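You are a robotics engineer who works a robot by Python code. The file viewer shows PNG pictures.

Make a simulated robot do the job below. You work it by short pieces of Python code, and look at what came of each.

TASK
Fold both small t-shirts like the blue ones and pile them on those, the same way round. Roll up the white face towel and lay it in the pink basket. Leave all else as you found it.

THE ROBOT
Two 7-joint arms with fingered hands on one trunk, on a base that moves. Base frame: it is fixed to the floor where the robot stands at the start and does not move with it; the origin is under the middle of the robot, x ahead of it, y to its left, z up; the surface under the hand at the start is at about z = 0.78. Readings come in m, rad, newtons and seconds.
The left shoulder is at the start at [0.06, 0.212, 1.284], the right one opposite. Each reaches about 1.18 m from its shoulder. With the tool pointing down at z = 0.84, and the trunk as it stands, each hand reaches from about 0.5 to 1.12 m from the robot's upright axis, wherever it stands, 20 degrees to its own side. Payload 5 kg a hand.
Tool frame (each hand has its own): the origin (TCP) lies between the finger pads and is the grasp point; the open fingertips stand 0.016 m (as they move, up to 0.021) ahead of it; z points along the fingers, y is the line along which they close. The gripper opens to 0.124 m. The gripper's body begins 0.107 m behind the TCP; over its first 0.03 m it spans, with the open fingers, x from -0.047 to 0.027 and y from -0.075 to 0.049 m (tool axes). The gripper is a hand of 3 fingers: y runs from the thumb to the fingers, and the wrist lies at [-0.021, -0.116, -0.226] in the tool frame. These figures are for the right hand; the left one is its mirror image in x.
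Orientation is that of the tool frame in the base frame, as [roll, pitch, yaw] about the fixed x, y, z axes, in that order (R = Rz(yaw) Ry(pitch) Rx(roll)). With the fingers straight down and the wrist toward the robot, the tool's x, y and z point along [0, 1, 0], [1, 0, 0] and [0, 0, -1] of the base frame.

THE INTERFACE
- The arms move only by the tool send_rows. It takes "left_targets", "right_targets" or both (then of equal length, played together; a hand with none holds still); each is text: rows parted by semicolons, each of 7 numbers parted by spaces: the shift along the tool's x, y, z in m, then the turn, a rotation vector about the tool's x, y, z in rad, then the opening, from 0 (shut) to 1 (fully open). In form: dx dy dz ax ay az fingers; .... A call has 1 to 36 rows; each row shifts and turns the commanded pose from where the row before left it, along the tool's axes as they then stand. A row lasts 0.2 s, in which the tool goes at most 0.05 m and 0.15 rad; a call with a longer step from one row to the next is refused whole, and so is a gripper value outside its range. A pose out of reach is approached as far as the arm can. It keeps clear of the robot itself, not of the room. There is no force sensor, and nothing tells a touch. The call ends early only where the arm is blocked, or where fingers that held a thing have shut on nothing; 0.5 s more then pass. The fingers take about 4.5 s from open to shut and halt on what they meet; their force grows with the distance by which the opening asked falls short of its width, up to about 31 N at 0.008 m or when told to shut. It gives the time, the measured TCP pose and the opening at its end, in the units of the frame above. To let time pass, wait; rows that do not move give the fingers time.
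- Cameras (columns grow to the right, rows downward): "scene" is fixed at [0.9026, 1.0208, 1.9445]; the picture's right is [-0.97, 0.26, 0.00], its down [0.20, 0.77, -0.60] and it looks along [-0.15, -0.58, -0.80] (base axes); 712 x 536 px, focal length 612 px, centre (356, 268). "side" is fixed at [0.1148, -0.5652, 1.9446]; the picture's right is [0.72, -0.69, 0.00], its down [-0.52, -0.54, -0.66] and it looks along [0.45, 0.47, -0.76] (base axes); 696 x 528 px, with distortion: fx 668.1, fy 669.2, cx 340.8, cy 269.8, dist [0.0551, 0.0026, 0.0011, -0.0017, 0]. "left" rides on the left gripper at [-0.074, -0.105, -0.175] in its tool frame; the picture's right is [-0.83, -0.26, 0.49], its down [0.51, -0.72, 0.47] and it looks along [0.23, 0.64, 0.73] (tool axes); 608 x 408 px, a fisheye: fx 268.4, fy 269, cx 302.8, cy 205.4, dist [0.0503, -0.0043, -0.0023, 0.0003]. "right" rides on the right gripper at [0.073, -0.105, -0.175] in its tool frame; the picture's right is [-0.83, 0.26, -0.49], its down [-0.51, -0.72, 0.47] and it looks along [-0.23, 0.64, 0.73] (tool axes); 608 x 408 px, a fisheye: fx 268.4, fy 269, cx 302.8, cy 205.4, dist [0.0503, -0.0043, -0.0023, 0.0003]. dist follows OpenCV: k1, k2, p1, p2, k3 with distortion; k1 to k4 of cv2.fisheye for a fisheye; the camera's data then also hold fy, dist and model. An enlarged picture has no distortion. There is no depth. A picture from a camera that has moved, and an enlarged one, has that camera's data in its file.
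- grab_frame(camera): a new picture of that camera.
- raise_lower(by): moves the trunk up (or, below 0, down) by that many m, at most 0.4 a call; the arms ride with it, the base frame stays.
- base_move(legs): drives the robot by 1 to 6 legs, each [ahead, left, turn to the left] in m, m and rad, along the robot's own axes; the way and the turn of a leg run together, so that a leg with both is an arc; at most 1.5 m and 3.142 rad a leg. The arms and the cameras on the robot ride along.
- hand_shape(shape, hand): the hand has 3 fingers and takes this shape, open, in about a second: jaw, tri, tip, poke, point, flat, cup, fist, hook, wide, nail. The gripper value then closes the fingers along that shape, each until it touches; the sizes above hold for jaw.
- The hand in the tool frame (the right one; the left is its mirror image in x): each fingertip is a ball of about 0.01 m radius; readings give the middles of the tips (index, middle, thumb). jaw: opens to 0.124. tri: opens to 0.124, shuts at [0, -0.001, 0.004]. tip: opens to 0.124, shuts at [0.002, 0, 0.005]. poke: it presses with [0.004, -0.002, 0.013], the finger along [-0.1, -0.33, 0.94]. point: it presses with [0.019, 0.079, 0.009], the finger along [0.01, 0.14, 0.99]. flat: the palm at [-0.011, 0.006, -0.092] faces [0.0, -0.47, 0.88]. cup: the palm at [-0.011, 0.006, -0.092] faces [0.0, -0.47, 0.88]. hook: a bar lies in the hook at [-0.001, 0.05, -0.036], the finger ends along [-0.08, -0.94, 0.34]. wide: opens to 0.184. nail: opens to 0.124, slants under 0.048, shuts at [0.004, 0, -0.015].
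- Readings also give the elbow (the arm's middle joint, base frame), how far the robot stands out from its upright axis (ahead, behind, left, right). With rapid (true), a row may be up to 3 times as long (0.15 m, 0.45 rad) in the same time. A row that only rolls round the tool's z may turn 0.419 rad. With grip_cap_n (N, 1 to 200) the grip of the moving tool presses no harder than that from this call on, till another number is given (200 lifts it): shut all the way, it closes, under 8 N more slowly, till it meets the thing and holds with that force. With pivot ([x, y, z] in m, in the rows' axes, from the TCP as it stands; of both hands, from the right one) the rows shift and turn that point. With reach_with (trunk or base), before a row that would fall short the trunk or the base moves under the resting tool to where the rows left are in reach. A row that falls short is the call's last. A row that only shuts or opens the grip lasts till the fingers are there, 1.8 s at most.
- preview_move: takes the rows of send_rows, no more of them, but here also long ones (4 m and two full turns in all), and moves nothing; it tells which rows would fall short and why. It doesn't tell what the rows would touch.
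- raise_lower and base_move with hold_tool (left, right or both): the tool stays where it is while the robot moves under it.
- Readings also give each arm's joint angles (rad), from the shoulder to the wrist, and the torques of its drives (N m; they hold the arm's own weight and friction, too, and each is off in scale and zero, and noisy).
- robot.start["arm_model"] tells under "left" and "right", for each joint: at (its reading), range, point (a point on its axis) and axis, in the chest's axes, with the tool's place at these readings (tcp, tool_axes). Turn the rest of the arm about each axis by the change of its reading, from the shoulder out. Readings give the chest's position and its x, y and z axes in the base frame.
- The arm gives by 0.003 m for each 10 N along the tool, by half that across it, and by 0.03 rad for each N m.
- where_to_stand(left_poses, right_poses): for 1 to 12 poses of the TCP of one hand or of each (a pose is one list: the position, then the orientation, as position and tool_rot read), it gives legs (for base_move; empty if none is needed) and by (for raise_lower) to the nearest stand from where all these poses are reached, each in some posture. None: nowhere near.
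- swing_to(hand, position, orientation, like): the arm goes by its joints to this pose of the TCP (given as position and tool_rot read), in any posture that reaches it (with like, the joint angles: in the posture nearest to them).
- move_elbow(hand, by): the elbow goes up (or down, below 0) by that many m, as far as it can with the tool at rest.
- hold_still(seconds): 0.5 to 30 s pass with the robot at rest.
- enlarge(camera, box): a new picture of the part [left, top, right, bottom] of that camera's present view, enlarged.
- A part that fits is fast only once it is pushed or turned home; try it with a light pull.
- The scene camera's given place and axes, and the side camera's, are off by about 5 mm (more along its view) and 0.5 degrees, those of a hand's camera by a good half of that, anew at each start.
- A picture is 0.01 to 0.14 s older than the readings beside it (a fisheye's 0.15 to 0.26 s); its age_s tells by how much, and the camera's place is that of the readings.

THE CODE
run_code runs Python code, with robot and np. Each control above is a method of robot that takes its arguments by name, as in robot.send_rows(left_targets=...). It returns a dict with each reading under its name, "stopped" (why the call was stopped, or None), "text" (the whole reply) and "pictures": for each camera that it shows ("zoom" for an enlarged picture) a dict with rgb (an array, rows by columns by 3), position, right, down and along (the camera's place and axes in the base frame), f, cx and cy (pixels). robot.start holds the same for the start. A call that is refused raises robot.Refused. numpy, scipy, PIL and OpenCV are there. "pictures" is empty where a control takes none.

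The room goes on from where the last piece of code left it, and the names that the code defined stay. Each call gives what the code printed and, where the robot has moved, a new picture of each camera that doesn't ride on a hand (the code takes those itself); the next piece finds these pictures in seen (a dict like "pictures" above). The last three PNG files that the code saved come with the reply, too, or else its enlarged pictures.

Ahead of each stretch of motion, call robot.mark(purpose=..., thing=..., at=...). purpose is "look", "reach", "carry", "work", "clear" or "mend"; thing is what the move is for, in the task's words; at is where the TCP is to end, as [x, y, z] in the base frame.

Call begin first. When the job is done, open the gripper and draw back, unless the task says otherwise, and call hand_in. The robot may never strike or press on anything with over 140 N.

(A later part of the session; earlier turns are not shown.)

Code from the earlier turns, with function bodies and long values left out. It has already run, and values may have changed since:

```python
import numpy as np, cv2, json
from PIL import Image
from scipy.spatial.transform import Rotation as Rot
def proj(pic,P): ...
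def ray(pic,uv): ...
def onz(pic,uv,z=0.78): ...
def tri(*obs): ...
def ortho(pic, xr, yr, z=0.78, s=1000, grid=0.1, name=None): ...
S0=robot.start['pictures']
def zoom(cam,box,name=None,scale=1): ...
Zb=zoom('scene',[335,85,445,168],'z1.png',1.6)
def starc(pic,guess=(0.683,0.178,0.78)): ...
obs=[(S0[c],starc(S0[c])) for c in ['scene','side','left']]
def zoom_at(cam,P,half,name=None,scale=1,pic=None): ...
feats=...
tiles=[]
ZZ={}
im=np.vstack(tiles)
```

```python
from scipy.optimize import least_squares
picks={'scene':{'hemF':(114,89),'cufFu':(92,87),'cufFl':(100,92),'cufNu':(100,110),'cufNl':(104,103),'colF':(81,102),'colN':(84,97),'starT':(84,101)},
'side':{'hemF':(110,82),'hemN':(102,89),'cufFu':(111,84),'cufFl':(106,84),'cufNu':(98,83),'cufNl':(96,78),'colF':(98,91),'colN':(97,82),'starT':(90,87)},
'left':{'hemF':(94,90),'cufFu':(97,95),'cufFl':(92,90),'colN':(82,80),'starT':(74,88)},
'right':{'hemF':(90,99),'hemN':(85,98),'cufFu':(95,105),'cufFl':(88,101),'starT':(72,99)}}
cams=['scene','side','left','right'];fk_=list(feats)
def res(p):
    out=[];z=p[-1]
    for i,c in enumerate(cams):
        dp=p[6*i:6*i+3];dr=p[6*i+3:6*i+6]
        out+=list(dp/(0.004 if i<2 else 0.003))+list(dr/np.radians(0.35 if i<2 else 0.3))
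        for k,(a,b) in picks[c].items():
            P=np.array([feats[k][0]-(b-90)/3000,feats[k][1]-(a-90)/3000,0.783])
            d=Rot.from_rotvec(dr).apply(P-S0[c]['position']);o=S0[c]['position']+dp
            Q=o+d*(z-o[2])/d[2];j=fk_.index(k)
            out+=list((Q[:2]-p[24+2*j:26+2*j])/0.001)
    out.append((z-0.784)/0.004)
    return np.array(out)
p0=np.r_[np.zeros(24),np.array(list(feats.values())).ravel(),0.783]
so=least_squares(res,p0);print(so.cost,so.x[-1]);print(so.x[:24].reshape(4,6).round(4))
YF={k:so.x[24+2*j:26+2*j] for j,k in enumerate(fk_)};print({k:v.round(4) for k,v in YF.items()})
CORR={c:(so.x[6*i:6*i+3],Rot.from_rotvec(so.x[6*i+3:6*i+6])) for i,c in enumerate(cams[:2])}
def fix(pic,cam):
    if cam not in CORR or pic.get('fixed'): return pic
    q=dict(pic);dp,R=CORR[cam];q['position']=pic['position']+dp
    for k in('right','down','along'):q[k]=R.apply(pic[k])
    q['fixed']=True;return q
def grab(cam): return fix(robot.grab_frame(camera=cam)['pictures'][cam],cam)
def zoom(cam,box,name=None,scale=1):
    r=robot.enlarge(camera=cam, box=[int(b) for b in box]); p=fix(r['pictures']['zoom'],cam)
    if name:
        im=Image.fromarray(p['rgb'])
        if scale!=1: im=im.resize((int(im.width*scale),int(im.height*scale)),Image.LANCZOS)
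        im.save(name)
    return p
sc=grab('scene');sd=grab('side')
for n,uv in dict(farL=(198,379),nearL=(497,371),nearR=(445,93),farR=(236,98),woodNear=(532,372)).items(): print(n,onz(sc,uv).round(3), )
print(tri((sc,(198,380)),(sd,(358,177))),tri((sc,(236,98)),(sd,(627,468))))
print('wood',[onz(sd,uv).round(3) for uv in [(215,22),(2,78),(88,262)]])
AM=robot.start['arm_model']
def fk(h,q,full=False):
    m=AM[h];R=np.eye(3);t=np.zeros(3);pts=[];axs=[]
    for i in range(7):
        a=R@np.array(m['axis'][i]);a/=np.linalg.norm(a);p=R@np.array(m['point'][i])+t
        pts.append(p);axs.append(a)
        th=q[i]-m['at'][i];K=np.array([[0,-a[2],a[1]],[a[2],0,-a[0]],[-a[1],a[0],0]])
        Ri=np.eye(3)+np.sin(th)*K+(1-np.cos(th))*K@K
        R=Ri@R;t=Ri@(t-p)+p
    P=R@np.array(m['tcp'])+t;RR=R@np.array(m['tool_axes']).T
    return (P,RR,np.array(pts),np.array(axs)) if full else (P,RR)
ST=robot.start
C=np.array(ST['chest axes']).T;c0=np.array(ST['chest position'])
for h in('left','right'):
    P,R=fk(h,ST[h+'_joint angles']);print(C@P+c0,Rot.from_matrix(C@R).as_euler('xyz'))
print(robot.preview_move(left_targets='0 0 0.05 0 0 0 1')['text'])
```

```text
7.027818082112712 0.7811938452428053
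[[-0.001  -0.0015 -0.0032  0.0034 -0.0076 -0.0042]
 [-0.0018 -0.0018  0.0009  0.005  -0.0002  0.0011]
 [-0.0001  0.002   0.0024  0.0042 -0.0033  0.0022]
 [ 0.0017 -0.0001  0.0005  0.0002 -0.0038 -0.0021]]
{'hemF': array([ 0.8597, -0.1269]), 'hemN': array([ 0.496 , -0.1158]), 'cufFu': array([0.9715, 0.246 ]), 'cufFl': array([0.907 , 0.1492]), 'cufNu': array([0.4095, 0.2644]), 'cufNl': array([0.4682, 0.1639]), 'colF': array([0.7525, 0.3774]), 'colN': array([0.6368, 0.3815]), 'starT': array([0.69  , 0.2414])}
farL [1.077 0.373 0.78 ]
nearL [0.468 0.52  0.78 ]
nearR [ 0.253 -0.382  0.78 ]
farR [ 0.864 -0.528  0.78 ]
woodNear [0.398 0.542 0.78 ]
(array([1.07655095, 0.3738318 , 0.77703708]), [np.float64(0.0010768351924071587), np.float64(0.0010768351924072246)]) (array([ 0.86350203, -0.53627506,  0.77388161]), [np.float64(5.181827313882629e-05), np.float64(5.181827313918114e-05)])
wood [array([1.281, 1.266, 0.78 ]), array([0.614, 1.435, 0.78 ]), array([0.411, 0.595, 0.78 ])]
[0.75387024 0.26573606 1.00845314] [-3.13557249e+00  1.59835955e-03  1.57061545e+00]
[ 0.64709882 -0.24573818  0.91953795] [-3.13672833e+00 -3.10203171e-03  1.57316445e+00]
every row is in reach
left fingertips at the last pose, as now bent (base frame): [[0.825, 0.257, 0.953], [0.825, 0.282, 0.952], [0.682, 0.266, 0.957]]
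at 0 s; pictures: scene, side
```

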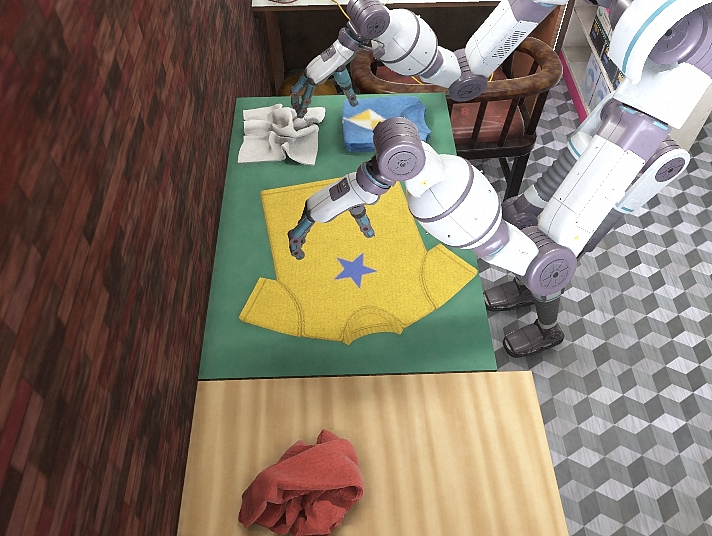

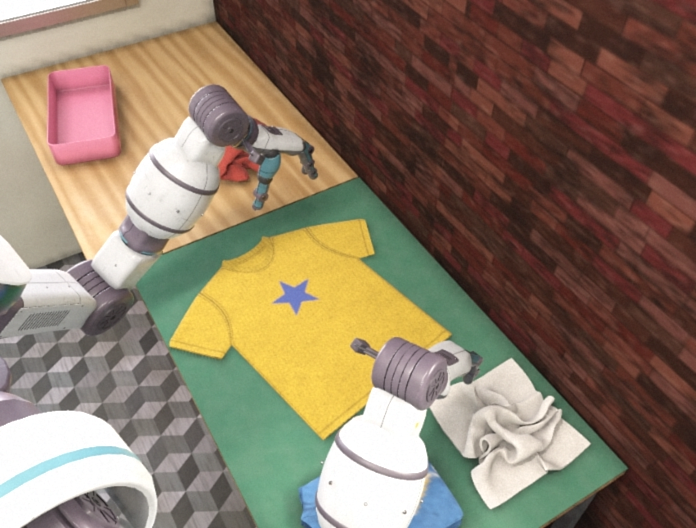

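```python
TA=np.radians(-13.3);TO=np.array([0.253,-0.382,0]);TR=Rot.from_euler('z',TA).as_matrix();ZT=0.778
def W(u,v,z=ZT): return TO+TR@np.array([u,v,z])
def T(P): return TR.T@(np.asarray(P,float)-TO)
def tortho(pic,ur,vr,z=0.782,s=1000,grid=0.05,name=None):
    q=dict(pic);q['position']=T(pic['position'])
    for k in('right','down','along'):q[k]=TR.T@pic[k]
    return ortho(q,ur,vr,z,s,grid,name)
def tz(cam,ur,vr,z=0.782,s=1500,grid=0.05,name=None):
    pic=grab(cam);H,Wd=pic['rgb'].shape[:2]
    uv=proj(pic,np.array([W(u,v,z) for u in ur for v in vr]))
    box=[max(0,uv[:,0].min()-3),max(0,uv[:,1].min()-3),min(Wd,uv[:,0].max()+3),min(H,uv[:,1].max()+3)]
    p=zoom(cam,box);tortho(p,ur,vr,z,s,grid,name);return p
# shirt template
hc=(YF['hemF']+YF['hemN'])/2;cc=(YF['colF']+YF['colN'])/2
es=(cc-hc)/np.linalg.norm(cc-hc);el=np.array([es[1],-es[0]])
def Y(l,s,z=ZT): return np.r_[hc+l*el+s*es,z]
p=zoom('side',[160,205,460,445]);im=p['rgb'].astype(int)
m=((im[...,0]-im[...,2]>70)&(im[...,0]>150)&(im[...,1]>0.72*im[...,0])&(im[...,2]<0.5*im[...,0])).astype(np.uint8)
cs,_=cv2.findContours(m,cv2.RETR_EXTERNAL,cv2.CHAIN_APPROX_NONE);c=max(cs,key=cv2.contourArea)
for uv in cv2.approxPolyDP(c,2.5,True)[:,0]:
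    P=onz(p,uv,0.781)[:2]-hc;print(round(P@el,3),round(P@es,3),end=' | ')
def Rt(yaw=0,pitch=0,roll=0):
    # yaw (deg, base frame) of the thumb->fingers line; pitch>0 tips the tool forward; roll about the closing line (>0: wrist to the left)
    R0=np.array([[0,1,0],[1,0,0],[0,0,-1.]])
    return Rot.from_euler('z',yaw,degrees=True).as_matrix()@Rot.from_euler('y',-pitch,degrees=True).as_matrix()@Rot.from_euler('x',-roll,degrees=True).as_matrix()@R0
print();print(Rt(0,30,0).round(2),Rt(0,0,20)@np.array([0,0,-1]))
LAST=robot.start
def pose(r,h): return np.array(r[h+'_position'],float),Rot.from_euler('xyz',r[h+'_tool_rot']).as_matrix()
CMD={h:[*pose(LAST,h),1.0] for h in('left','right')}
def ik(h,P,R,q0,chest=None,it=60):
    c0,C=chest if chest else (np.array(LAST['chest position']),np.array(LAST['chest axes']).T)
    Pc=C.T@(P-c0);Rc=C.T@R;q=np.array(q0,float);rg=np.array(AM[h]['range']);lo=rg[:,0]+0.05;hi=rg[:,1]-0.05
    for _ in range(it):
        p,r,pts,ax=fk(h,q,True);e=np.r_[Pc-p,0.3*Rot.from_matrix(Rc@r.T).as_rotvec()]
        if np.linalg.norm(e)<2e-4:break
        J=np.vstack([np.cross(ax,p-pts).T,0.3*ax.T])
        w=np.clip(np.minimum(q-lo,hi-q)/0.3,0.02,1)
        dq=w*(J.T@np.linalg.solve((J*w)@J.T+1e-4*np.eye(6),e));q=np.clip(q+dq*min(1,0.3/abs(dq).max()),lo,hi)
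    return q,np.linalg.norm(e),(C@pts.T).T+c0
tz('scene',(-0.02,0.65),(0,0.95),s=1300,name='o1.png');
```

```text
0.181 0.002 | 0.182 0.293 | 0.218 0.28 | 0.225 0.286 | 0.279 0.375 | 0.265 0.392 | 0.166 0.449 | 0.066 0.486 | 0.058 0.499 | 0.034 0.487 | 0.003 0.482 | -0.031 0.486 | -0.057 0.499 | -0.068 0.488 | -0.169 0.449 | -0.268 0.391 | -0.279 0.381 | -0.279 0.375 | -0.219 0.281 | -0.183 0.294 | -0.18 0.001 | -0.072 0.001 | -0.031 0.021 | -0.02 0.041 | 0.014 0.065 | 0.01 0.084 | -0.003 0.103 | -0.003 0.122 | 0.003 0.128 | 0.023 0.133 | 0.034 0.112 | 0.031 0.089 | 0.035 0.074 | 0.066 0.082 | 0.087 0.079 | 0.096 0.068 | 0.116 0.01 | 0.158 0.002 | 
[[ 0.    0.87  0.5 ]
 [ 1.    0.    0.  ]
 [ 0.    0.5  -0.87]] [0.         0.34202014 0.93969262]
at 0 s; pictures: o1.png
```

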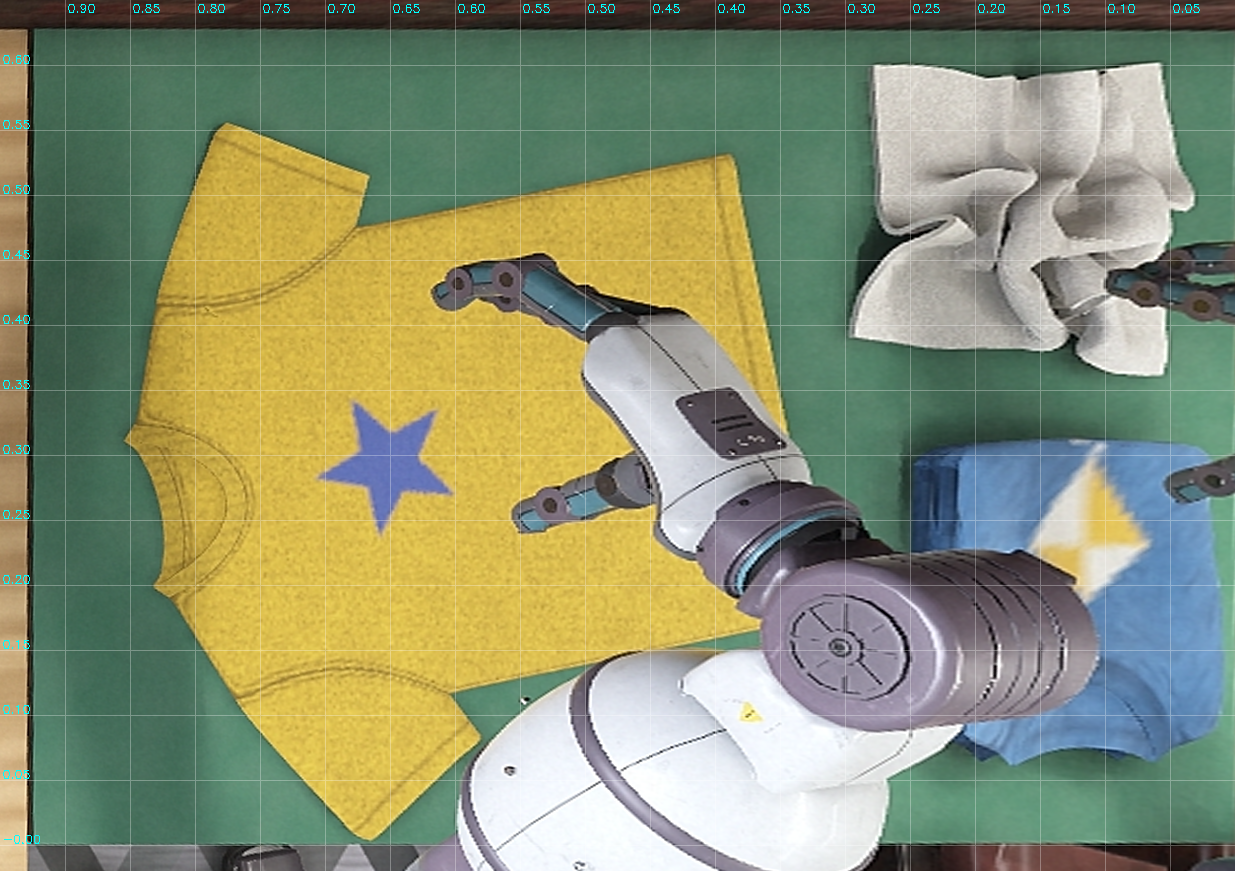

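```python
from scipy.interpolate import PchipInterpolator
from scipy.spatial.transform import Slerp
GW=0.124
def rows_for(start,poses):
    P,R,_=start;out=[]
    for P2,R2,g in poses:
        d=R.T@(P2-P);a=Rot.from_matrix(R.T@R2).as_rotvec()
        out.append(' '.join('%.5f'%x for x in [*d,*a])+' %.4f'%min(1,max(0,g)));P,R=P2,R2
    return '; '.join(out)
def plan(L=None,R=None,v=0.18,w=0.55,gv=0.22,ease=0.4,start=None):
    start=start or CMD
    ws={h:x for h,x in(('left',L),('right',R)) if x};n=len(next(iter(ws.values())));K={}
    for h,x in ws.items():
        k=[tuple(start[h])]
        for p in x:
            p=list(p)+[None]*(3-len(p));k.append(tuple(k[-1][i] if p[i] is None else (np.array(p[i],float) if i<2 else p[i]) for i in range(3)))
        K[h]=k
    vs=v if hasattr(v,'__len__') else [v]*n
    dt=[max(0.05,*[max(np.linalg.norm(k[i+1][0]-k[i][0])/vs[i],Rot.from_matrix(k[i][1].T@k[i+1][1]).magnitude()/w,abs(k[i+1][2]-k[i][2])/gv) for k in K.values()]) for i in range(n)]
    t=np.r_[0,np.cumsum(dt)];N=max(1,int(np.ceil((t[-1]+ease)/0.2)))
    while True:
        tt=(np.arange(N)+0.5)*0.2;sp=np.minimum(1,np.minimum(tt,N*0.2-tt)/max(ease,1e-3));s=np.minimum(np.cumsum(sp)/sp.sum()*t[-1],t[-1])
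        out={};ok=True
        for h,k in K.items():
            Ps=PchipInterpolator(t,np.array([x[0] for x in k]))(s);Rs=Slerp(t,Rot.from_matrix([x[1] for x in k]))(s);gs=np.interp(s,t,[x[2] for x in k])
            out[h]=list(zip(Ps,Rs.as_matrix(),gs))
            pp=np.vstack([k[0][0],Ps]);rr=Rot.from_matrix([k[0][1],*Rs.as_matrix()])
            if np.linalg.norm(np.diff(pp,axis=0),axis=1).max()>0.049 or (rr[:-1].inv()*rr[1:]).magnitude().max()>0.147: ok=False
        if ok:return out
        N+=1
def show(r=None):
    r=r or LAST
    for h in('left','right'):
        P,R=pose(r,h);tips=P+np.array(r[h+'_fingertips'])@R.T
        print(h,'T',T(P).round(4),'err',((P-CMD[h][0])*1000).round(1),'rot %.3f'%Rot.from_matrix(R.T@CMD[h][1]).magnitude(),'w',r[h+'_grip_width'],'tipz',tips[:,2].round(4),'q',np.round(r[h+'_joint angles'],2).tolist())
    print('t',r['time_s'],'stopped',r['stopped'])
def resync():
    for h in('left','right'): CMD[h][0],CMD[h][1]=pose(LAST,h)
def run(pl,quiet=False,**kw):
    global LAST
    N=len(next(iter(pl.values())));nc=int(np.ceil(N/36));cut=np.linspace(0,N,nc+1).round().astype(int)
    for a,b in zip(cut[:-1],cut[1:]):
        LAST=robot.send_rows(**{h+'_targets':rows_for(CMD[h],x[a:b]) for h,x in pl.items()},**kw)
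        for h,x in pl.items(): CMD[h]=list(x[b-1])
        if LAST['stopped'] or any(np.linalg.norm(pose(LAST,h)[0]-CMD[h][0])>0.015 for h in pl):
            print('!!',LAST['text'][:600]);show();return False
    if not quiet: show()
    return True
def prev(pl,step=1):
    N=len(next(iter(pl.values())));step=max(step,int(np.ceil(N/36)));idx=list(range(N-1,-1,-step))[::-1]
    t=robot.preview_move(**{h+'_targets':rows_for(CMD[h],[x[i] for i in idx]) for h,x in pl.items()})['text']
    print(N,'rows;',' | '.join(l for l in t.split('\n') if 'fingertips at' not in l));return t.startswith('every row')
def go(L=None,R=None,check=True,quiet=False,kw={},**k):
    pl=plan(L,R,**k)
    if check and not prev(pl): return False
    return run(pl,quiet,**kw)
def mark(p,thing,at): robot.mark(purpose=p,thing=thing,at=[round(float(x),3) for x in at])
ysh=np.degrees(np.arctan2(el[1],el[0]))
mark('reach','yellow t-shirt',Y(0.091,0.445,0.797))
go([(Y(0.091,0.445,0.86),Rt(ysh),0.45),(Y(0.091,0.445,0.812),None,0.36)],[(Y(0.091,0.025,0.86),Rt(ysh),0.45),(Y(0.091,0.025,0.812),None,0.36)],v=[0.18,0.08])
print(LAST['text'])
def hand(c,name=None,box=None,scale=1):
    if box: return zoom(c,box,name,scale)
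    p=grab(c)
    if name: Image.fromarray(p['rgb']).resize((1216,816),Image.LANCZOS).save(name)
    return p
hand('left','l.png');hand('right','r.png');
```

```text
18 rows; every row is in reach
left T [0.3546 0.8058 0.8124] err [-0.2  0.3  0.4] rot 0.006 w 0.0451 tipz [0.8066 0.8076 0.8086] q [0.78, 0.35, -0.06, 1.67, 0.34, -1.38, 0.06]
right T [0.4374 0.3941 0.8115] err [-0.3  0.3 -0.5] rot 0.002 w 0.0429 tipz [0.8071 0.806  0.8074] q [0.83, 0.22, -0.43, 1.74, 0.09, -1.46, 0.48]
t 4.1 stopped None
time_s: 4.1
left_position: [0.7835, 0.3206, 0.8124]
left_tool_rot: [-3.138, -0.005, 1.536]
left_grip_width: 0.0451
left_shape: jaw
left_fingertips: [[-0.0082, 0.0321, 0.0056], [0.0149, 0.0326, 0.0048], [-0.0001, -0.0332, 0.0039]]
left_joint angles: [0.775, 0.349, -0.061, 1.674, 0.342, -1.377, 0.058]
left_joint torques: [32.49, 10.12, 5.49, 14.57, -0.16, 1.44, 0.34]
left_elbow: [0.257, 0.3731, 0.878]
right_position: [0.7693, -0.0991, 0.8115]
right_tool_rot: [3.14, 0.0, 1.538]
right_grip_width: 0.0429
right_shape: jaw
right_fingertips: [[0.007, 0.0307, 0.0044], [-0.0146, 0.0321, 0.0056], [0.0003, -0.0312, 0.0041]]
right_joint angles: [0.834, 0.223, -0.428, 1.74, 0.091, -1.459, 0.482]
right_joint torques: [35.79, 1.15, 7.99, 18.68, 0.02, 0.98, 0.71]
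right_elbow: [0.286, -0.3031, 0.871]
left joints allow a turn about the tool's z of: [3.316, -3.491]
right joints allow a turn about the tool's z of: [1.745, -3.665]
trunk travel left (down, up): [-0.475, 0.089]
robot x, y, heading: [-0.0012, 0.0058, 0.004]
stands out: [0.86, 0.26, 0.45, 0.38]
chest position: [0.0416, 0.0002, 1.2917]
chest axes: [[0.9204, 0.0, -0.391], [0.0, 1.0, 0.0], [0.391, 0.0, 0.9204]]
at 4 s; pictures: scene, side, l.png, r.png
```

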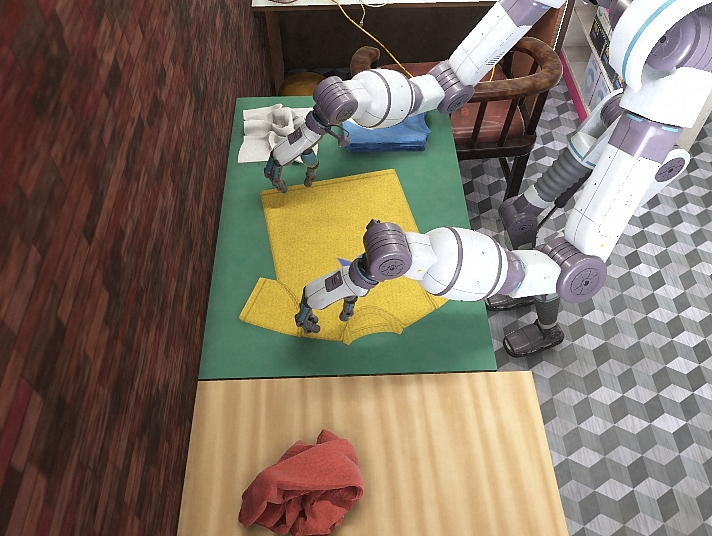

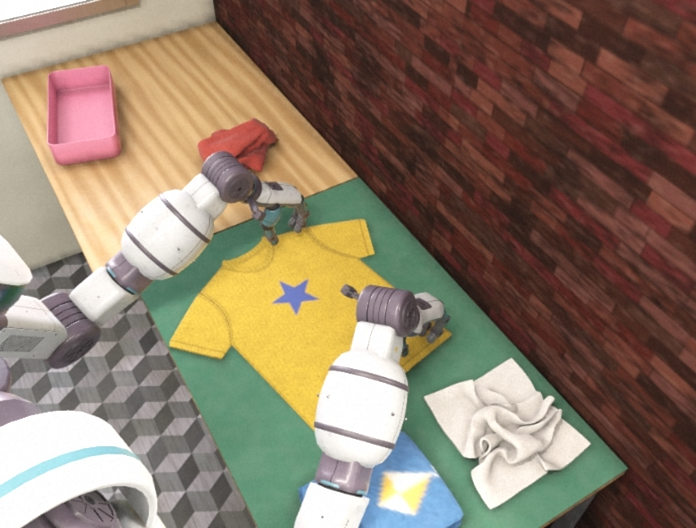

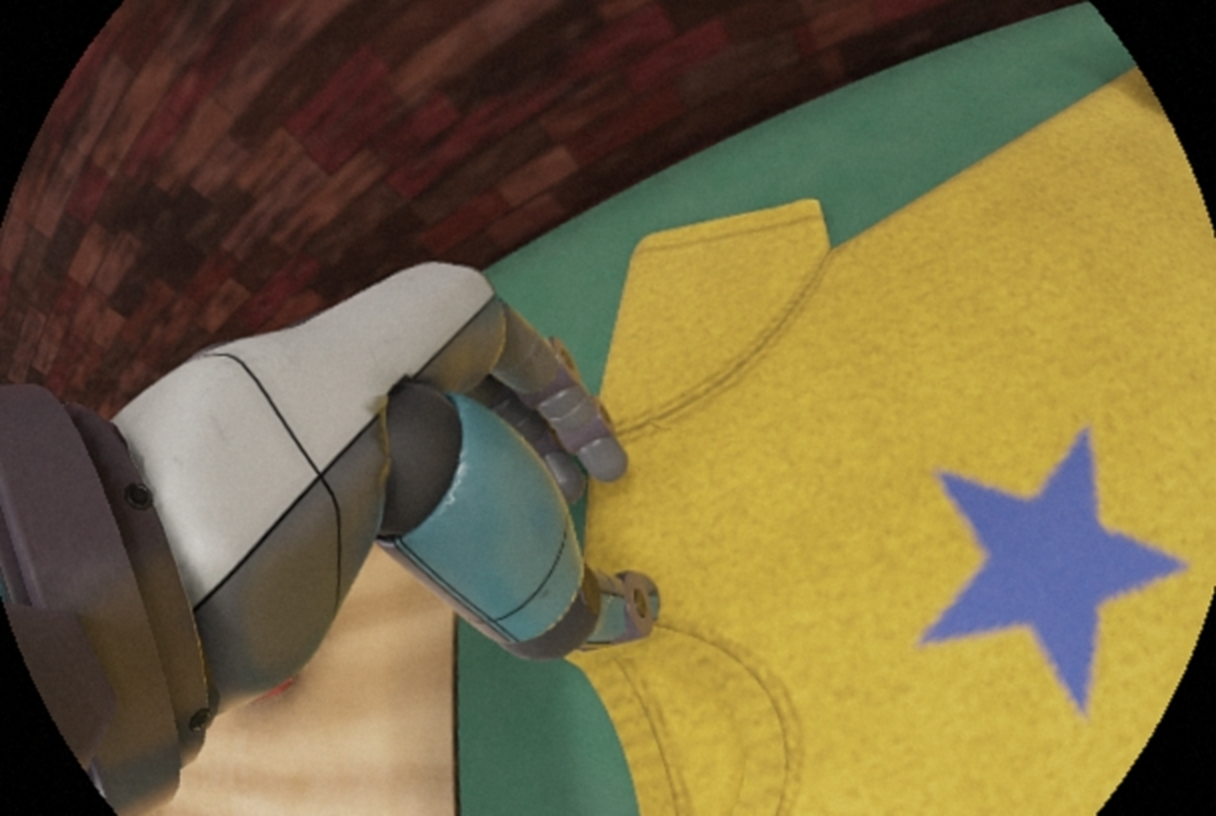

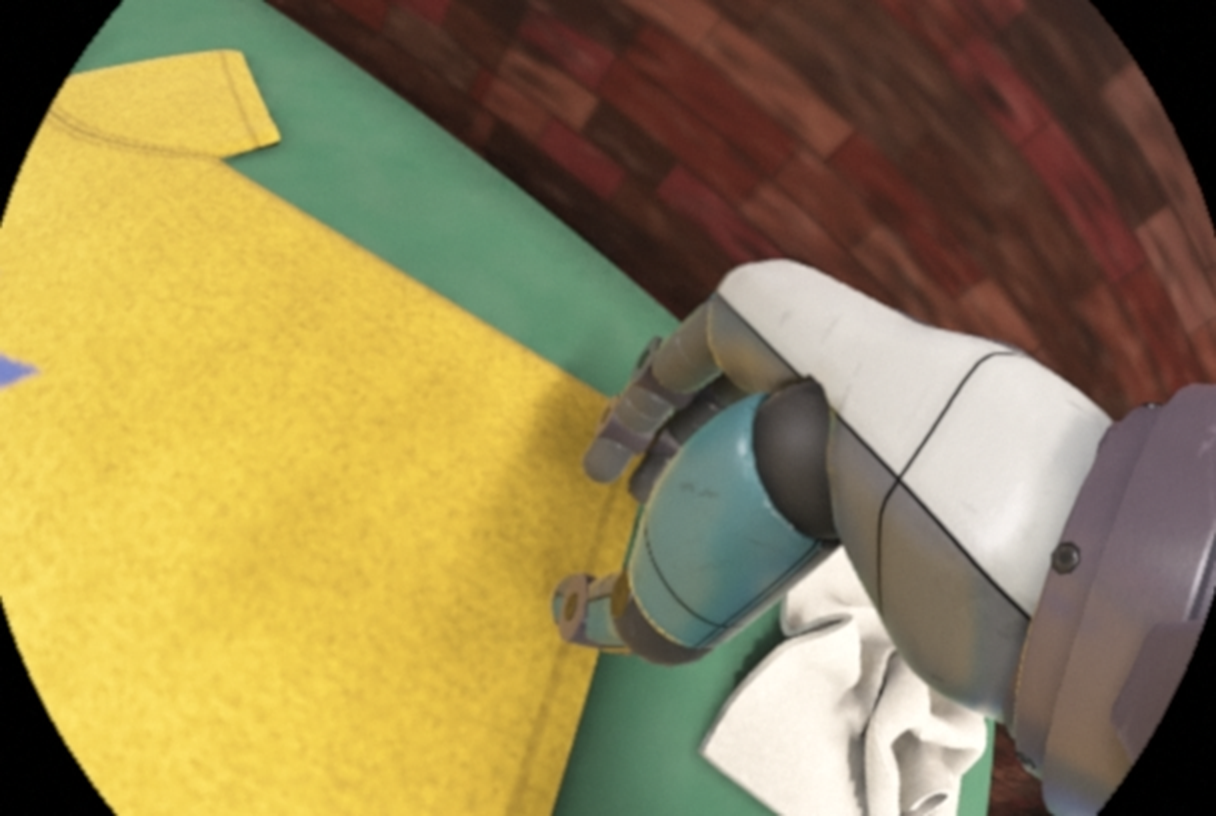

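```python
def force(h,r,r0):
    C=np.array(r['chest axes']).T;p,R,pts,ax=fk(h,r[h+'_joint angles'],True)
    J=np.cross(ax,p-pts);dt=np.array(r[h+'_joint torques'])-np.array(r0[h+'_joint torques'])
    return -C@np.linalg.lstsq(J,dt,rcond=None)[0]
def dz(dl=None,dr=None,n=1,g=(None,None)):
    pl={}
    for h,d,gg in(('left',dl,g[0]),('right',dr,g[1])):
        if d is not None:
            d=np.array([0,0,d]) if np.isscalar(d) else np.array(d)
            pl[h]=[(CMD[h][0]+d*(i+1)/n,CMD[h][1],CMD[h][2] if gg is None else CMD[h][2]+(gg-CMD[h][2])*(i+1)/n) for i in range(n)]
    return run(pl,quiet=True)
def rep(r0):
    for h in('left','right'):
        P,R=pose(LAST,h);tips=P+np.array(LAST[h+'_fingertips'])@R.T
        print(h,'cmd %.4f z %.4f'%(CMD[h][0][2],P[2]),'tips',tips[:,2].round(4),'w',LAST[h+'_grip_width'],'F',force(h,LAST,r0).round(1),np.round(np.array(LAST[h+'_joint torques'])-r0[h+'_joint torques'],2))
r0=LAST
dz(-0.012,-0.012,2);rep(r0)
for i in range(2):
    dz(-0.003,-0.003);rep(r0)
```

```text
left cmd 0.8000 z 0.8002 tips [0.7944 0.7954 0.7964] w 0.0451 F [1.1 0.2 0.1] [-0.65  0.21 -0.6   0.02 -0.01 -0.07 -0.05]
right cmd 0.8000 z 0.8004 tips [0.7951 0.7949 0.7969] w 0.0448 F [-0.8 -1.1 -0.9] [ 1.08 -1.09  0.06  0.5  -0.01  0.02  0.07]
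left cmd 0.7970 z 0.7973 tips [0.7915 0.7925 0.7935] w 0.0451 F [0.5 0.5 0.8] [-0.9  -0.49 -0.35 -0.28  0.07 -0.1   0.04]
right cmd 0.7970 z 0.7969 tips [0.7916 0.7914 0.7934] w 0.0448 F [-0.7 -1.4 -0.4] [ 0.68 -1.34 -0.2   0.35 -0.11 -0.03  0.  ]
left cmd 0.7940 z 0.7940 tips [0.7883 0.7892 0.7902] w 0.0451 F [ 2.   0.8 -0.5] [-0.85 -0.36 -0.57  0.49  0.01  0.   -0.02]
right cmd 0.7940 z 0.7944 tips [0.7891 0.7889 0.7909] w 0.0448 F [ 0.6 -1.  -0.3] [-0.2  -1.07 -0.25  0.38 -0.02 -0.01  0.07]
at 6 s; pictures: scene, side
```

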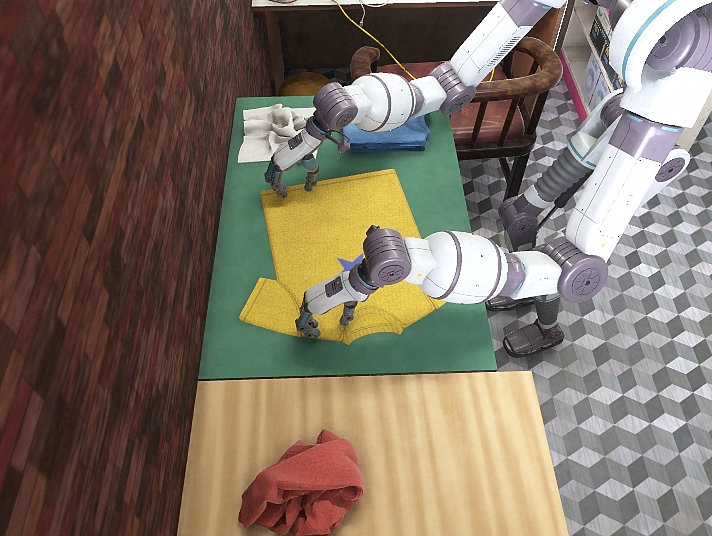

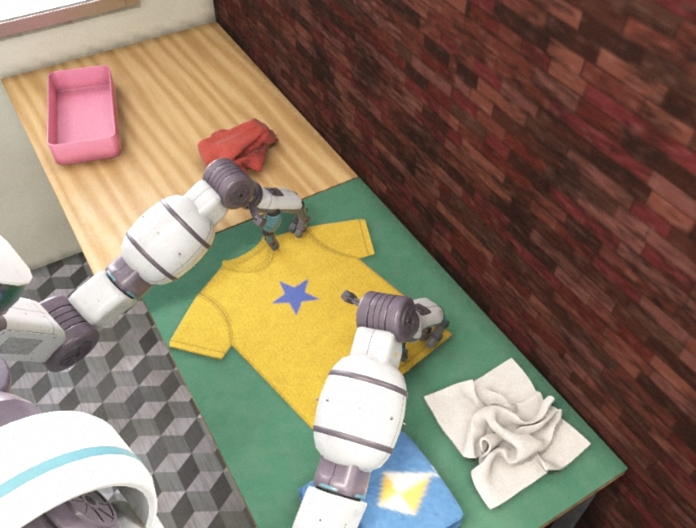

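```python
dz(-0.003,-0.003);rep(r0)
def tipzoom(name='t.png',cams=('scene','side'),half=45,hands=('left','right'),dzz=0):
    rows=[]
    for h in hands:
        P=pose(LAST,h)[0]+[0,0,dzz];row=[]
        for c in cams:
            c=h if c=='hand' else c
            p=zoom_at(c,P,half*(1.6 if c==h else 1),pic=grab(c));im=p['rgb']
            row.append(cv2.resize(im,(int(im.shape[1]*480/im.shape[0]),480),interpolation=cv2.INTER_AREA))
        rows.append(np.hstack(row))
    w=max(r.shape[1] for r in rows)
    Image.fromarray(np.vstack([np.pad(r,((0,0),(0,w-r.shape[1]),(0,0))) for r in rows])).save(name)
tipzoom(cams=('scene','side','hand'))
```

```text
left cmd 0.7910 z 0.7923 tips [0.7865 0.7875 0.7885] w 0.0451 F [1.7 0.6 1.7] [-2.07 -0.24 -1.17 -0.76  0.07 -0.43  0.02]
right cmd 0.7910 z 0.7926 tips [0.7873 0.7871 0.7891] w 0.0451 F [ 0.2 -1.1  4. ] [-2.84 -0.45 -1.39 -1.84  0.31 -0.59 -0.09]
at 7 s; pictures: scene, side, t.png
```

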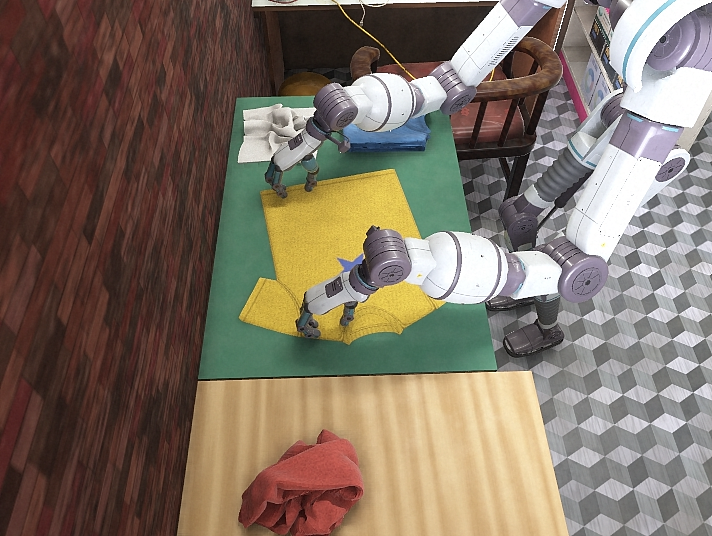

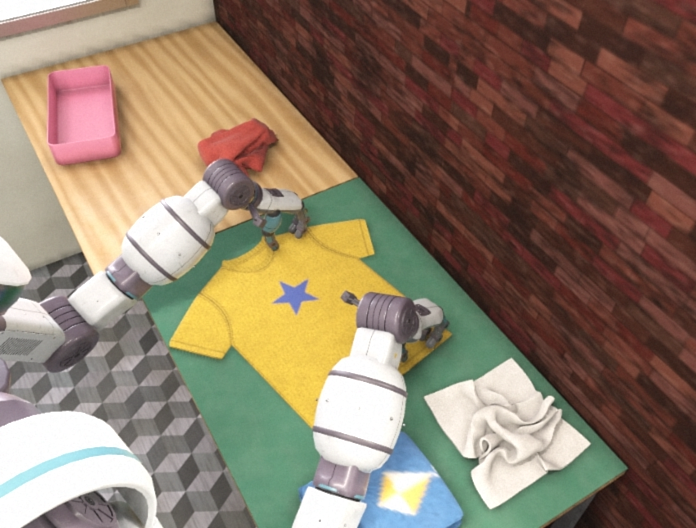

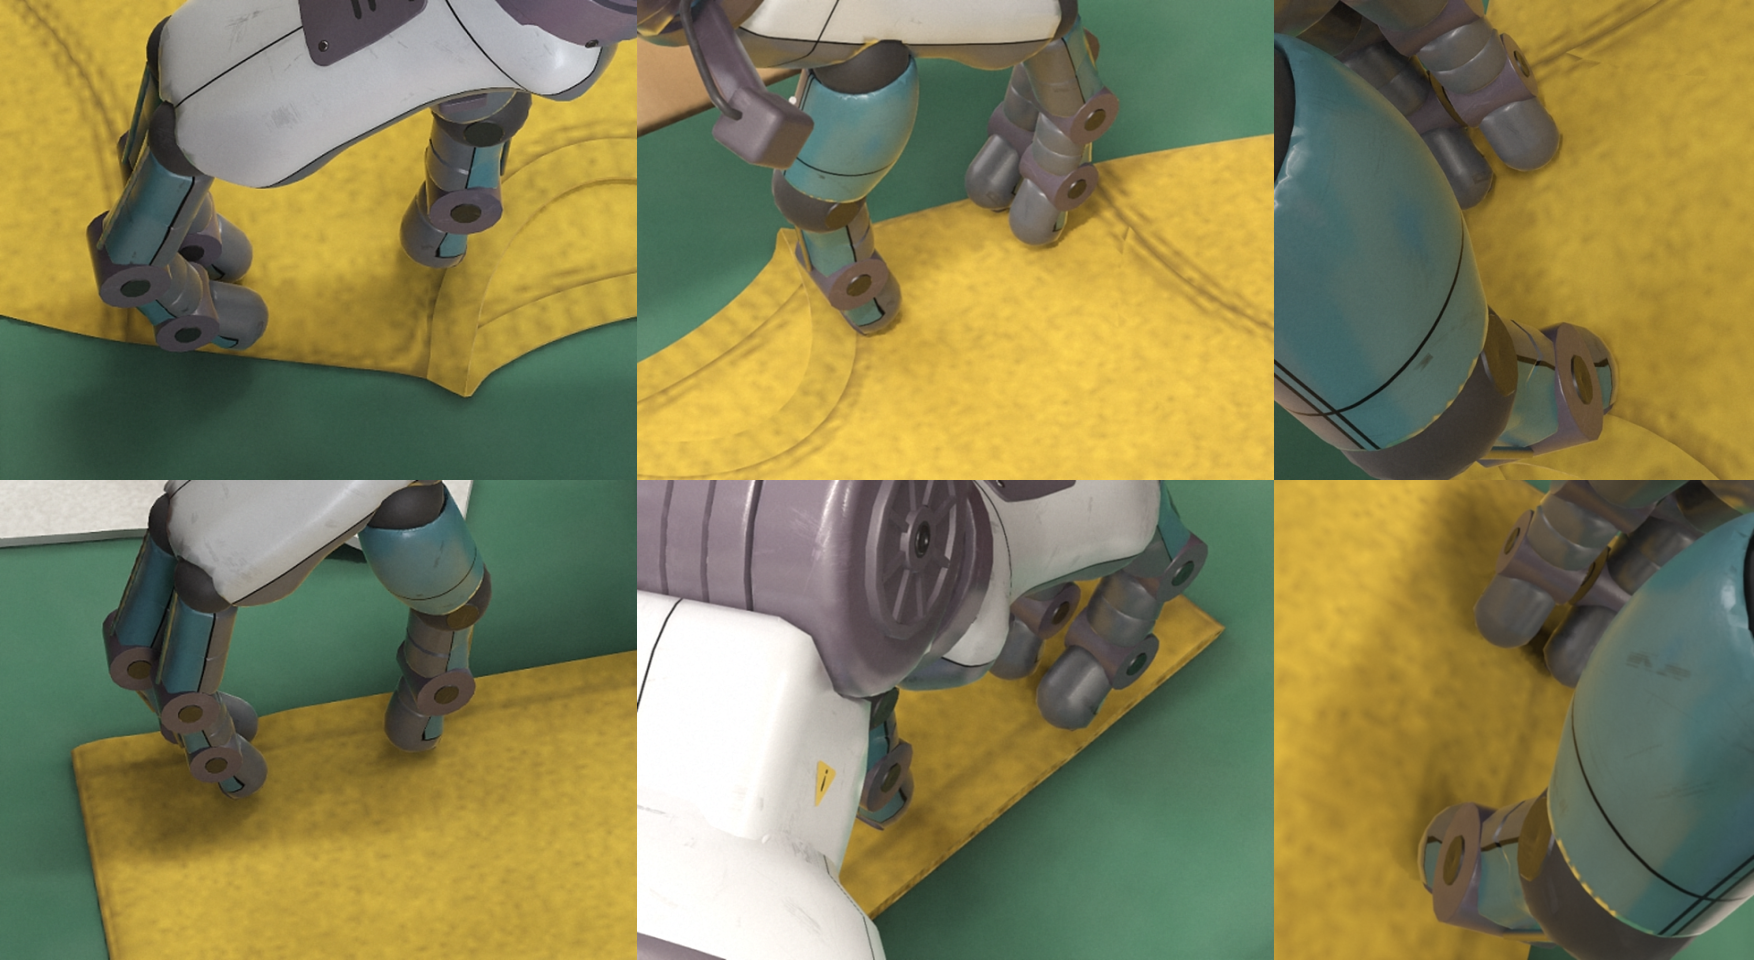

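```python
mark('work','yellow t-shirt',CMD['left'][0])
R1=Rt(ysh,1.5)
go([(None,R1,0.30),(None,None,0)],[(None,R1,0.30),(None,None,0)],gv=0.16,ease=0.01,check=False);rep(r0)
tipzoom(cams=('scene','side','hand'))
```

```text
left T [0.3548 0.8055 0.7915] err [-0.1 -0.   0.5] rot 0.003 w 0.0041 tipz [0.7869 0.79   0.7924] q [0.74, 0.34, -0.06, 1.66, 0.34, -1.31, 0.05]
right T [0.4373 0.3945 0.7916] err [-0.3  0.7  0.6] rot 0.005 w 0.0038 tipz [0.7873 0.7896 0.7926] q [0.8, 0.22, -0.43, 1.73, 0.07, -1.4, 0.49]
t 10.7 stopped None
left cmd 0.7910 z 0.7915 tips [0.7869 0.79   0.7924] w 0.0041 F [ 0.  -1.1  2.1] [-1.43  0.66  0.06 -1.33 -0.09 -0.38  0.02]
right cmd 0.7910 z 0.7916 tips [0.7873 0.7896 0.7926] w 0.0038 F [ 0.6 -0.1  1.7] [-1.6  -0.08 -0.45 -0.76 -0.31 -0.32 -0.04]
at 11 s; pictures: scene, side, t.png
```

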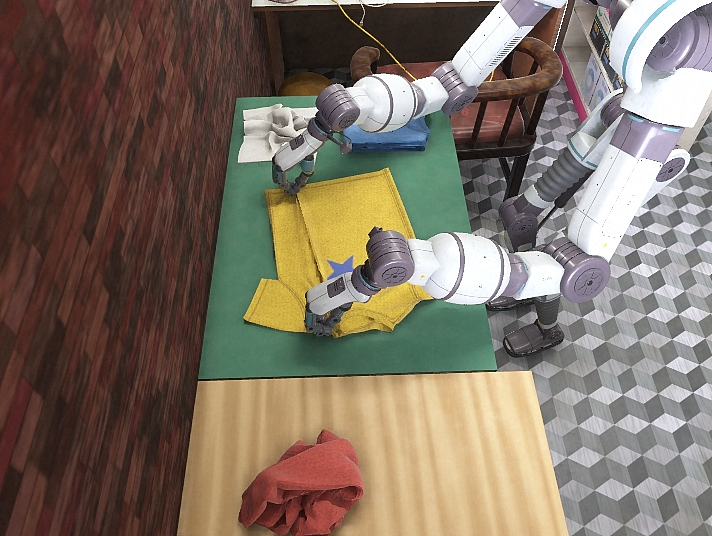

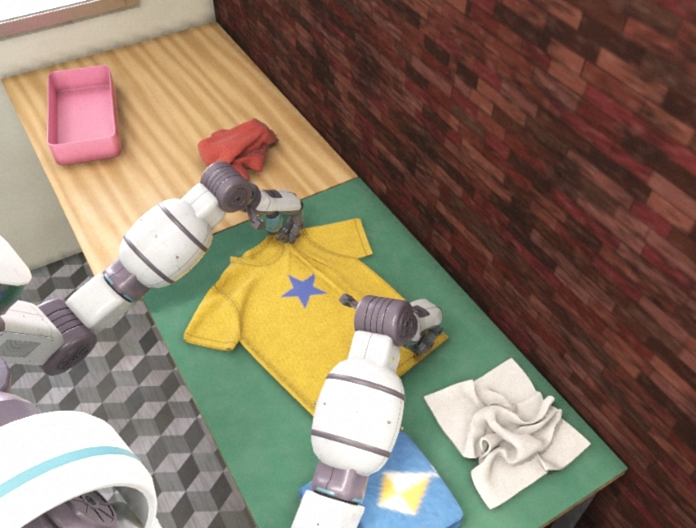

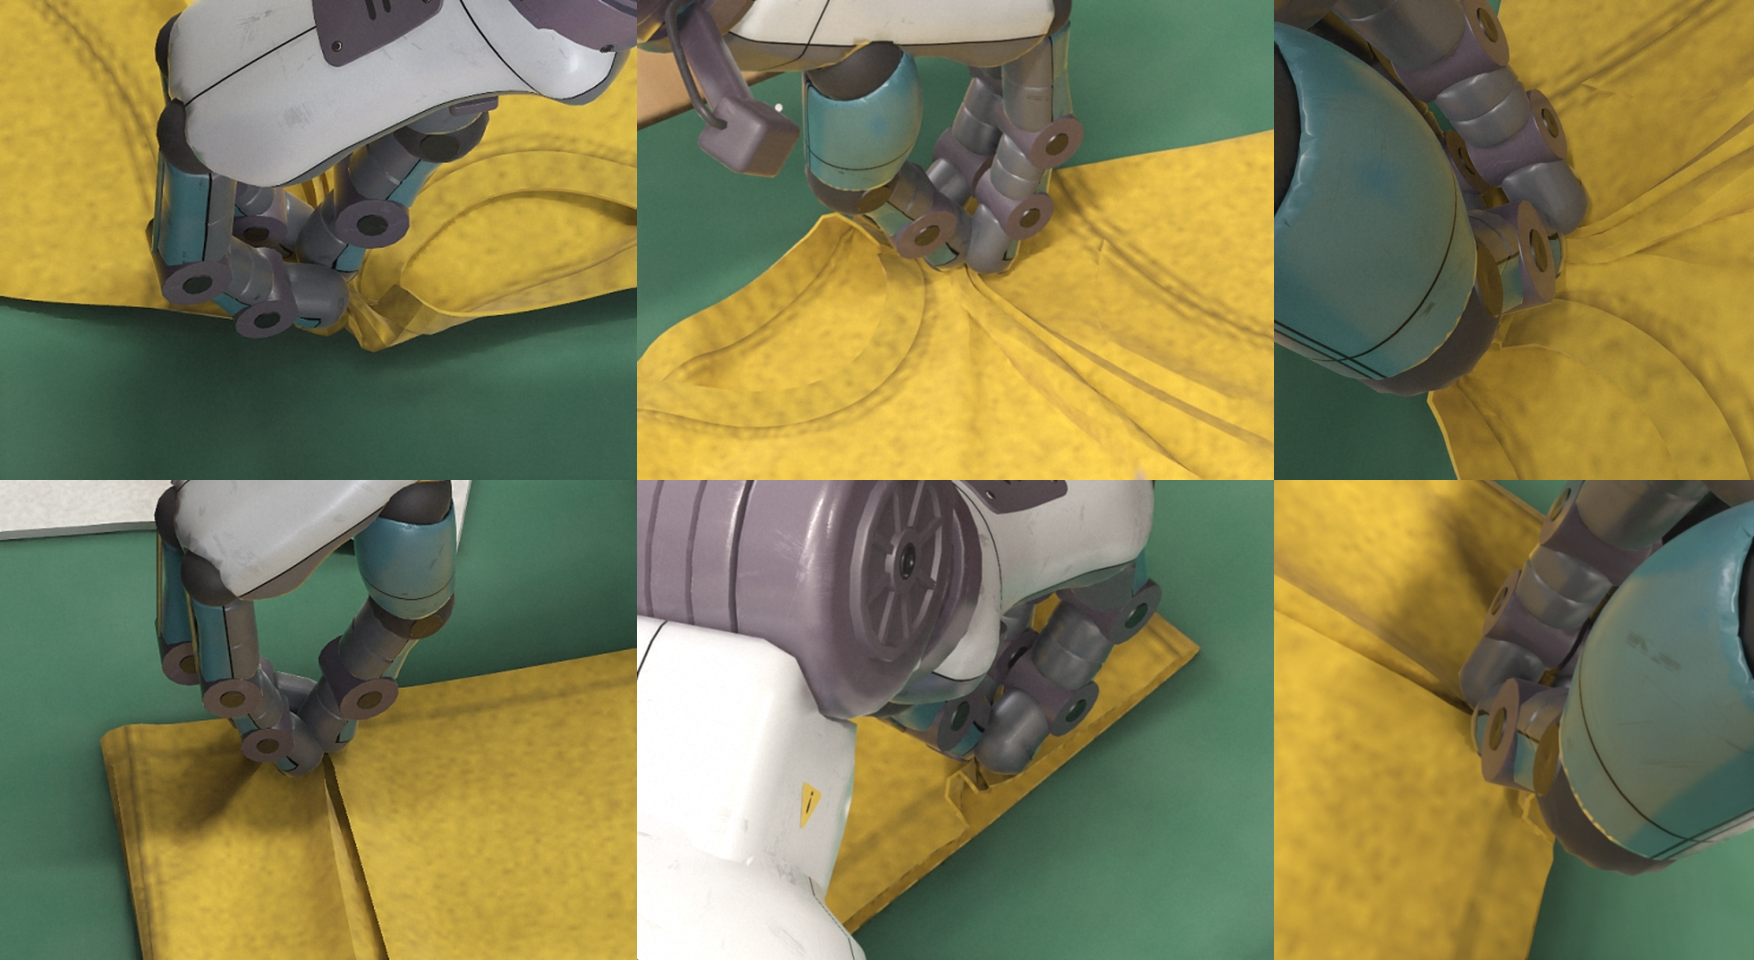

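```python
P=pose(LAST,'right')[0]
zoom_at('side',P+[0,-0.015,-0.005],32,'z1.png',1.5,pic=grab('side'))
tz('scene',(0.0,0.6),(0.3,0.92),s=1400,name='o1.png');
tz('side',(0.0,0.6),(0.3,0.92),s=1400,name='o2.png');
print(LAST['left_fingertips'],LAST['right_fingertips'])
```

```text
[[-0.0107, 0.009, 0.0048], [0.0152, 0.0054, 0.0016], [0.0003, -0.0005, -0.0009]] [[0.0049, 0.0109, 0.0046], [-0.0151, 0.0052, 0.0021], [-0.0014, -0.0002, -0.001]]
at 11 s; pictures: z1.png, o1.png, o2.png
```

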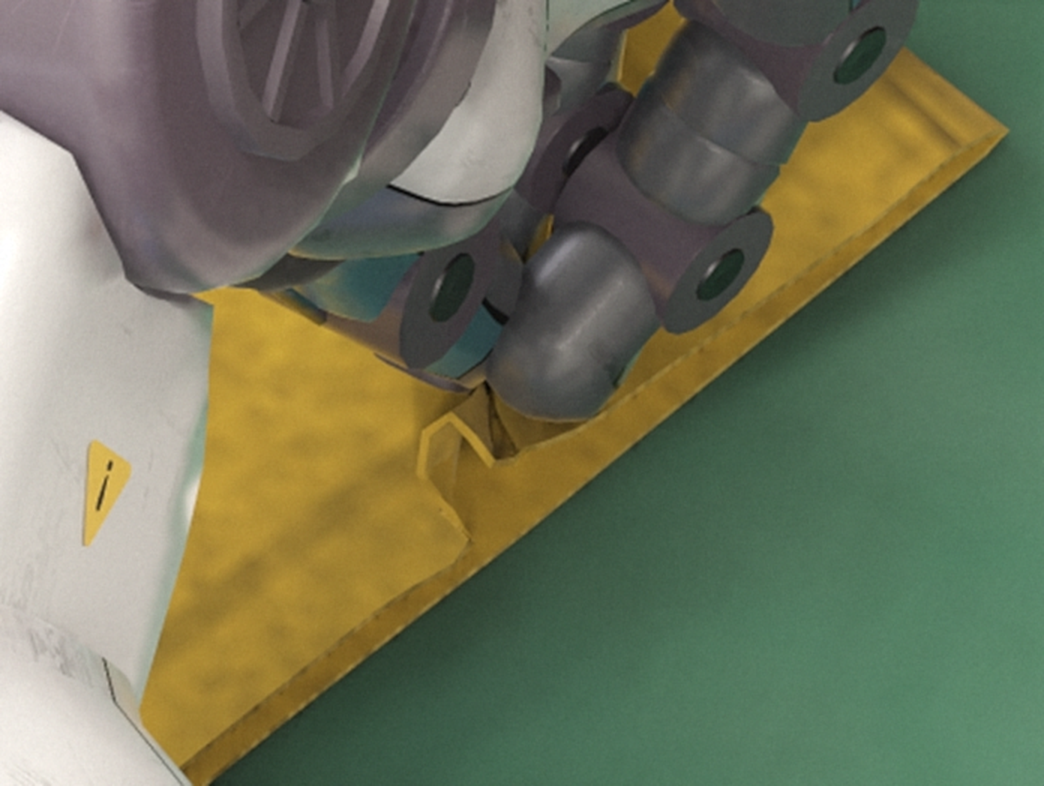

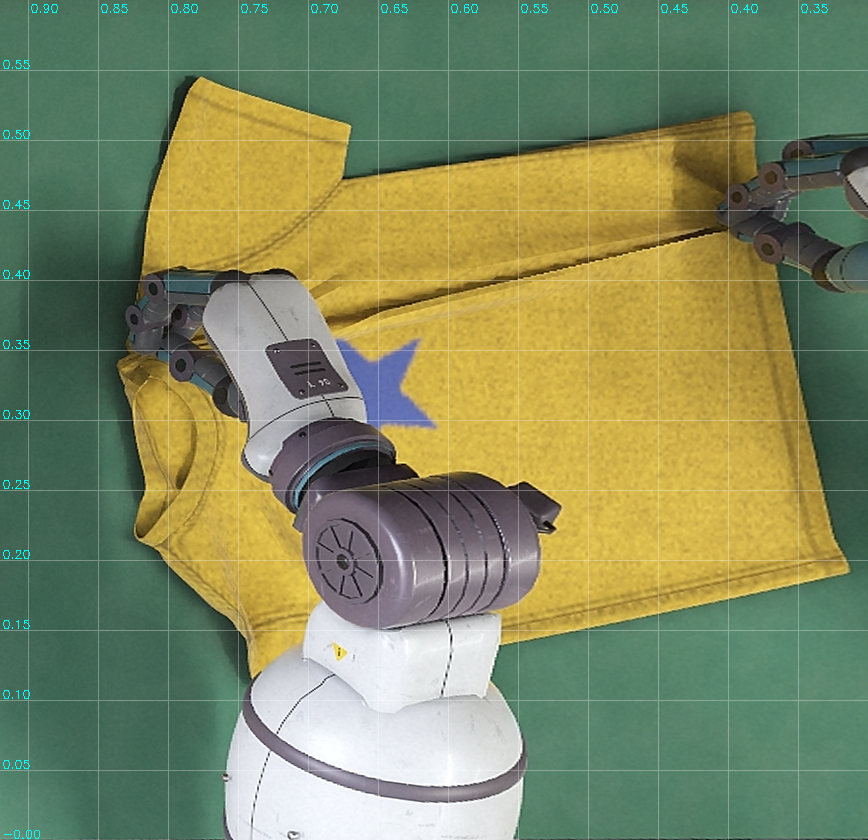

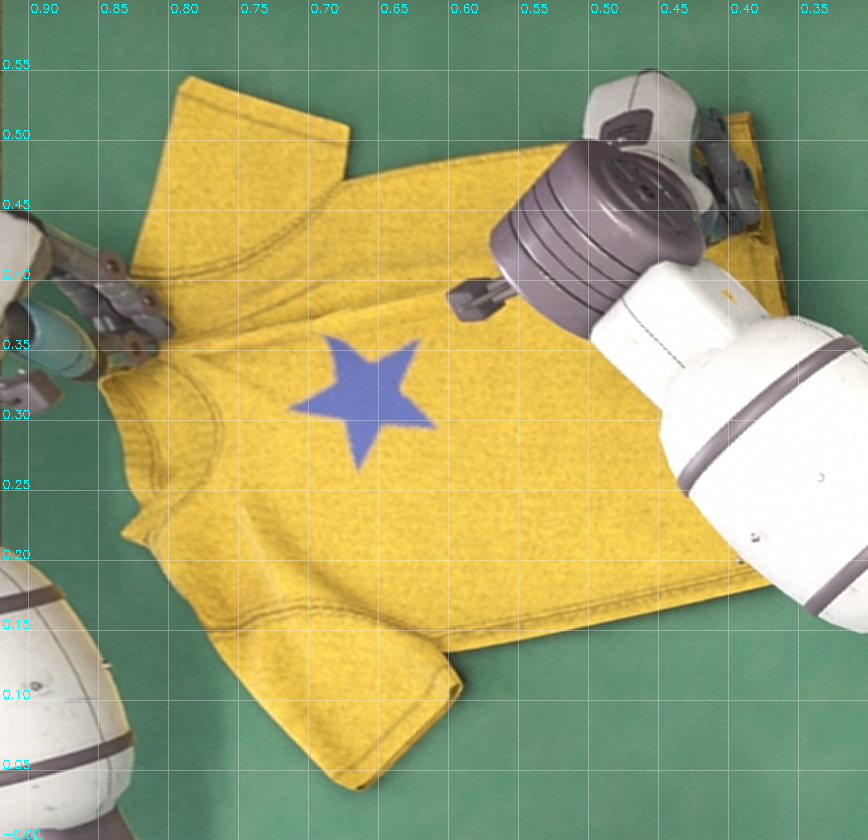

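```python
up=np.array([0,0,0.05])
go([(CMD['left'][0]+up,)],[(CMD['right'][0]+up,)],v=0.07,check=False)
P=pose(LAST,'right')[0]
zoom_at('side',P+[0,-0.015,-0.035],70,'z1.png',1.5,pic=grab('side'))
tipzoom(cams=('scene','side','hand'),half=70,dzz=-0.03)
```

```text
!! time_s: 12.2
left_position: [0.7836, 0.3202, 0.839]
left_tool_rot: [3.116, 0.0, 1.536]
left_grip_width: 0.0
left_shape: jaw
left_fingertips: [[-0.0141, -0.001, 0.001], [0.0157, 0.0042, 0.0024], [-0.0002, 0.0068, -0.0032]]
left_joint angles: [0.782, 0.356, -0.051, 1.716, 0.353, -1.398, 0.068]
left_joint torques: [32.91, 10.67, 4.78, 13.91, -0.05, 1.35, 0.31]
left_elbow: [0.2599, 0.377, 0.88]
right_position: [0.7694, -0.0994, 0.8388]
right_tool_rot: [3.115, -0.004, 1.538]
right_grip_width: 0.0
right_shape: jaw
right_fingertips: [[0.0122, 0.0041, 0.0028], [-0.0154, 0.0054, 0.003], [-0.001, 0.0049
left T [0.3548 0.8054 0.839 ] err [-0.1 -0.1 -2. ] rot 0.001 w 0.0 tipz [0.838  0.8367 0.8424] q [0.78, 0.36, -0.05, 1.72, 0.35, -1.4, 0.07]
right T [0.4375 0.3938 0.8388] err [-0.2  0.  -2.2] rot 0.004 w 0.0 tipz [0.8362 0.8359 0.841 ] q [0.84, 0.22, -0.42, 1.78, 0.09, -1.49, 0.48]
t 12.2 stopped stopped in row 6 (right hand): the held thing left the tool; the commanded pose is now the measured one
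at 12 s; pictures: scene, side, z1.png, t.png
```

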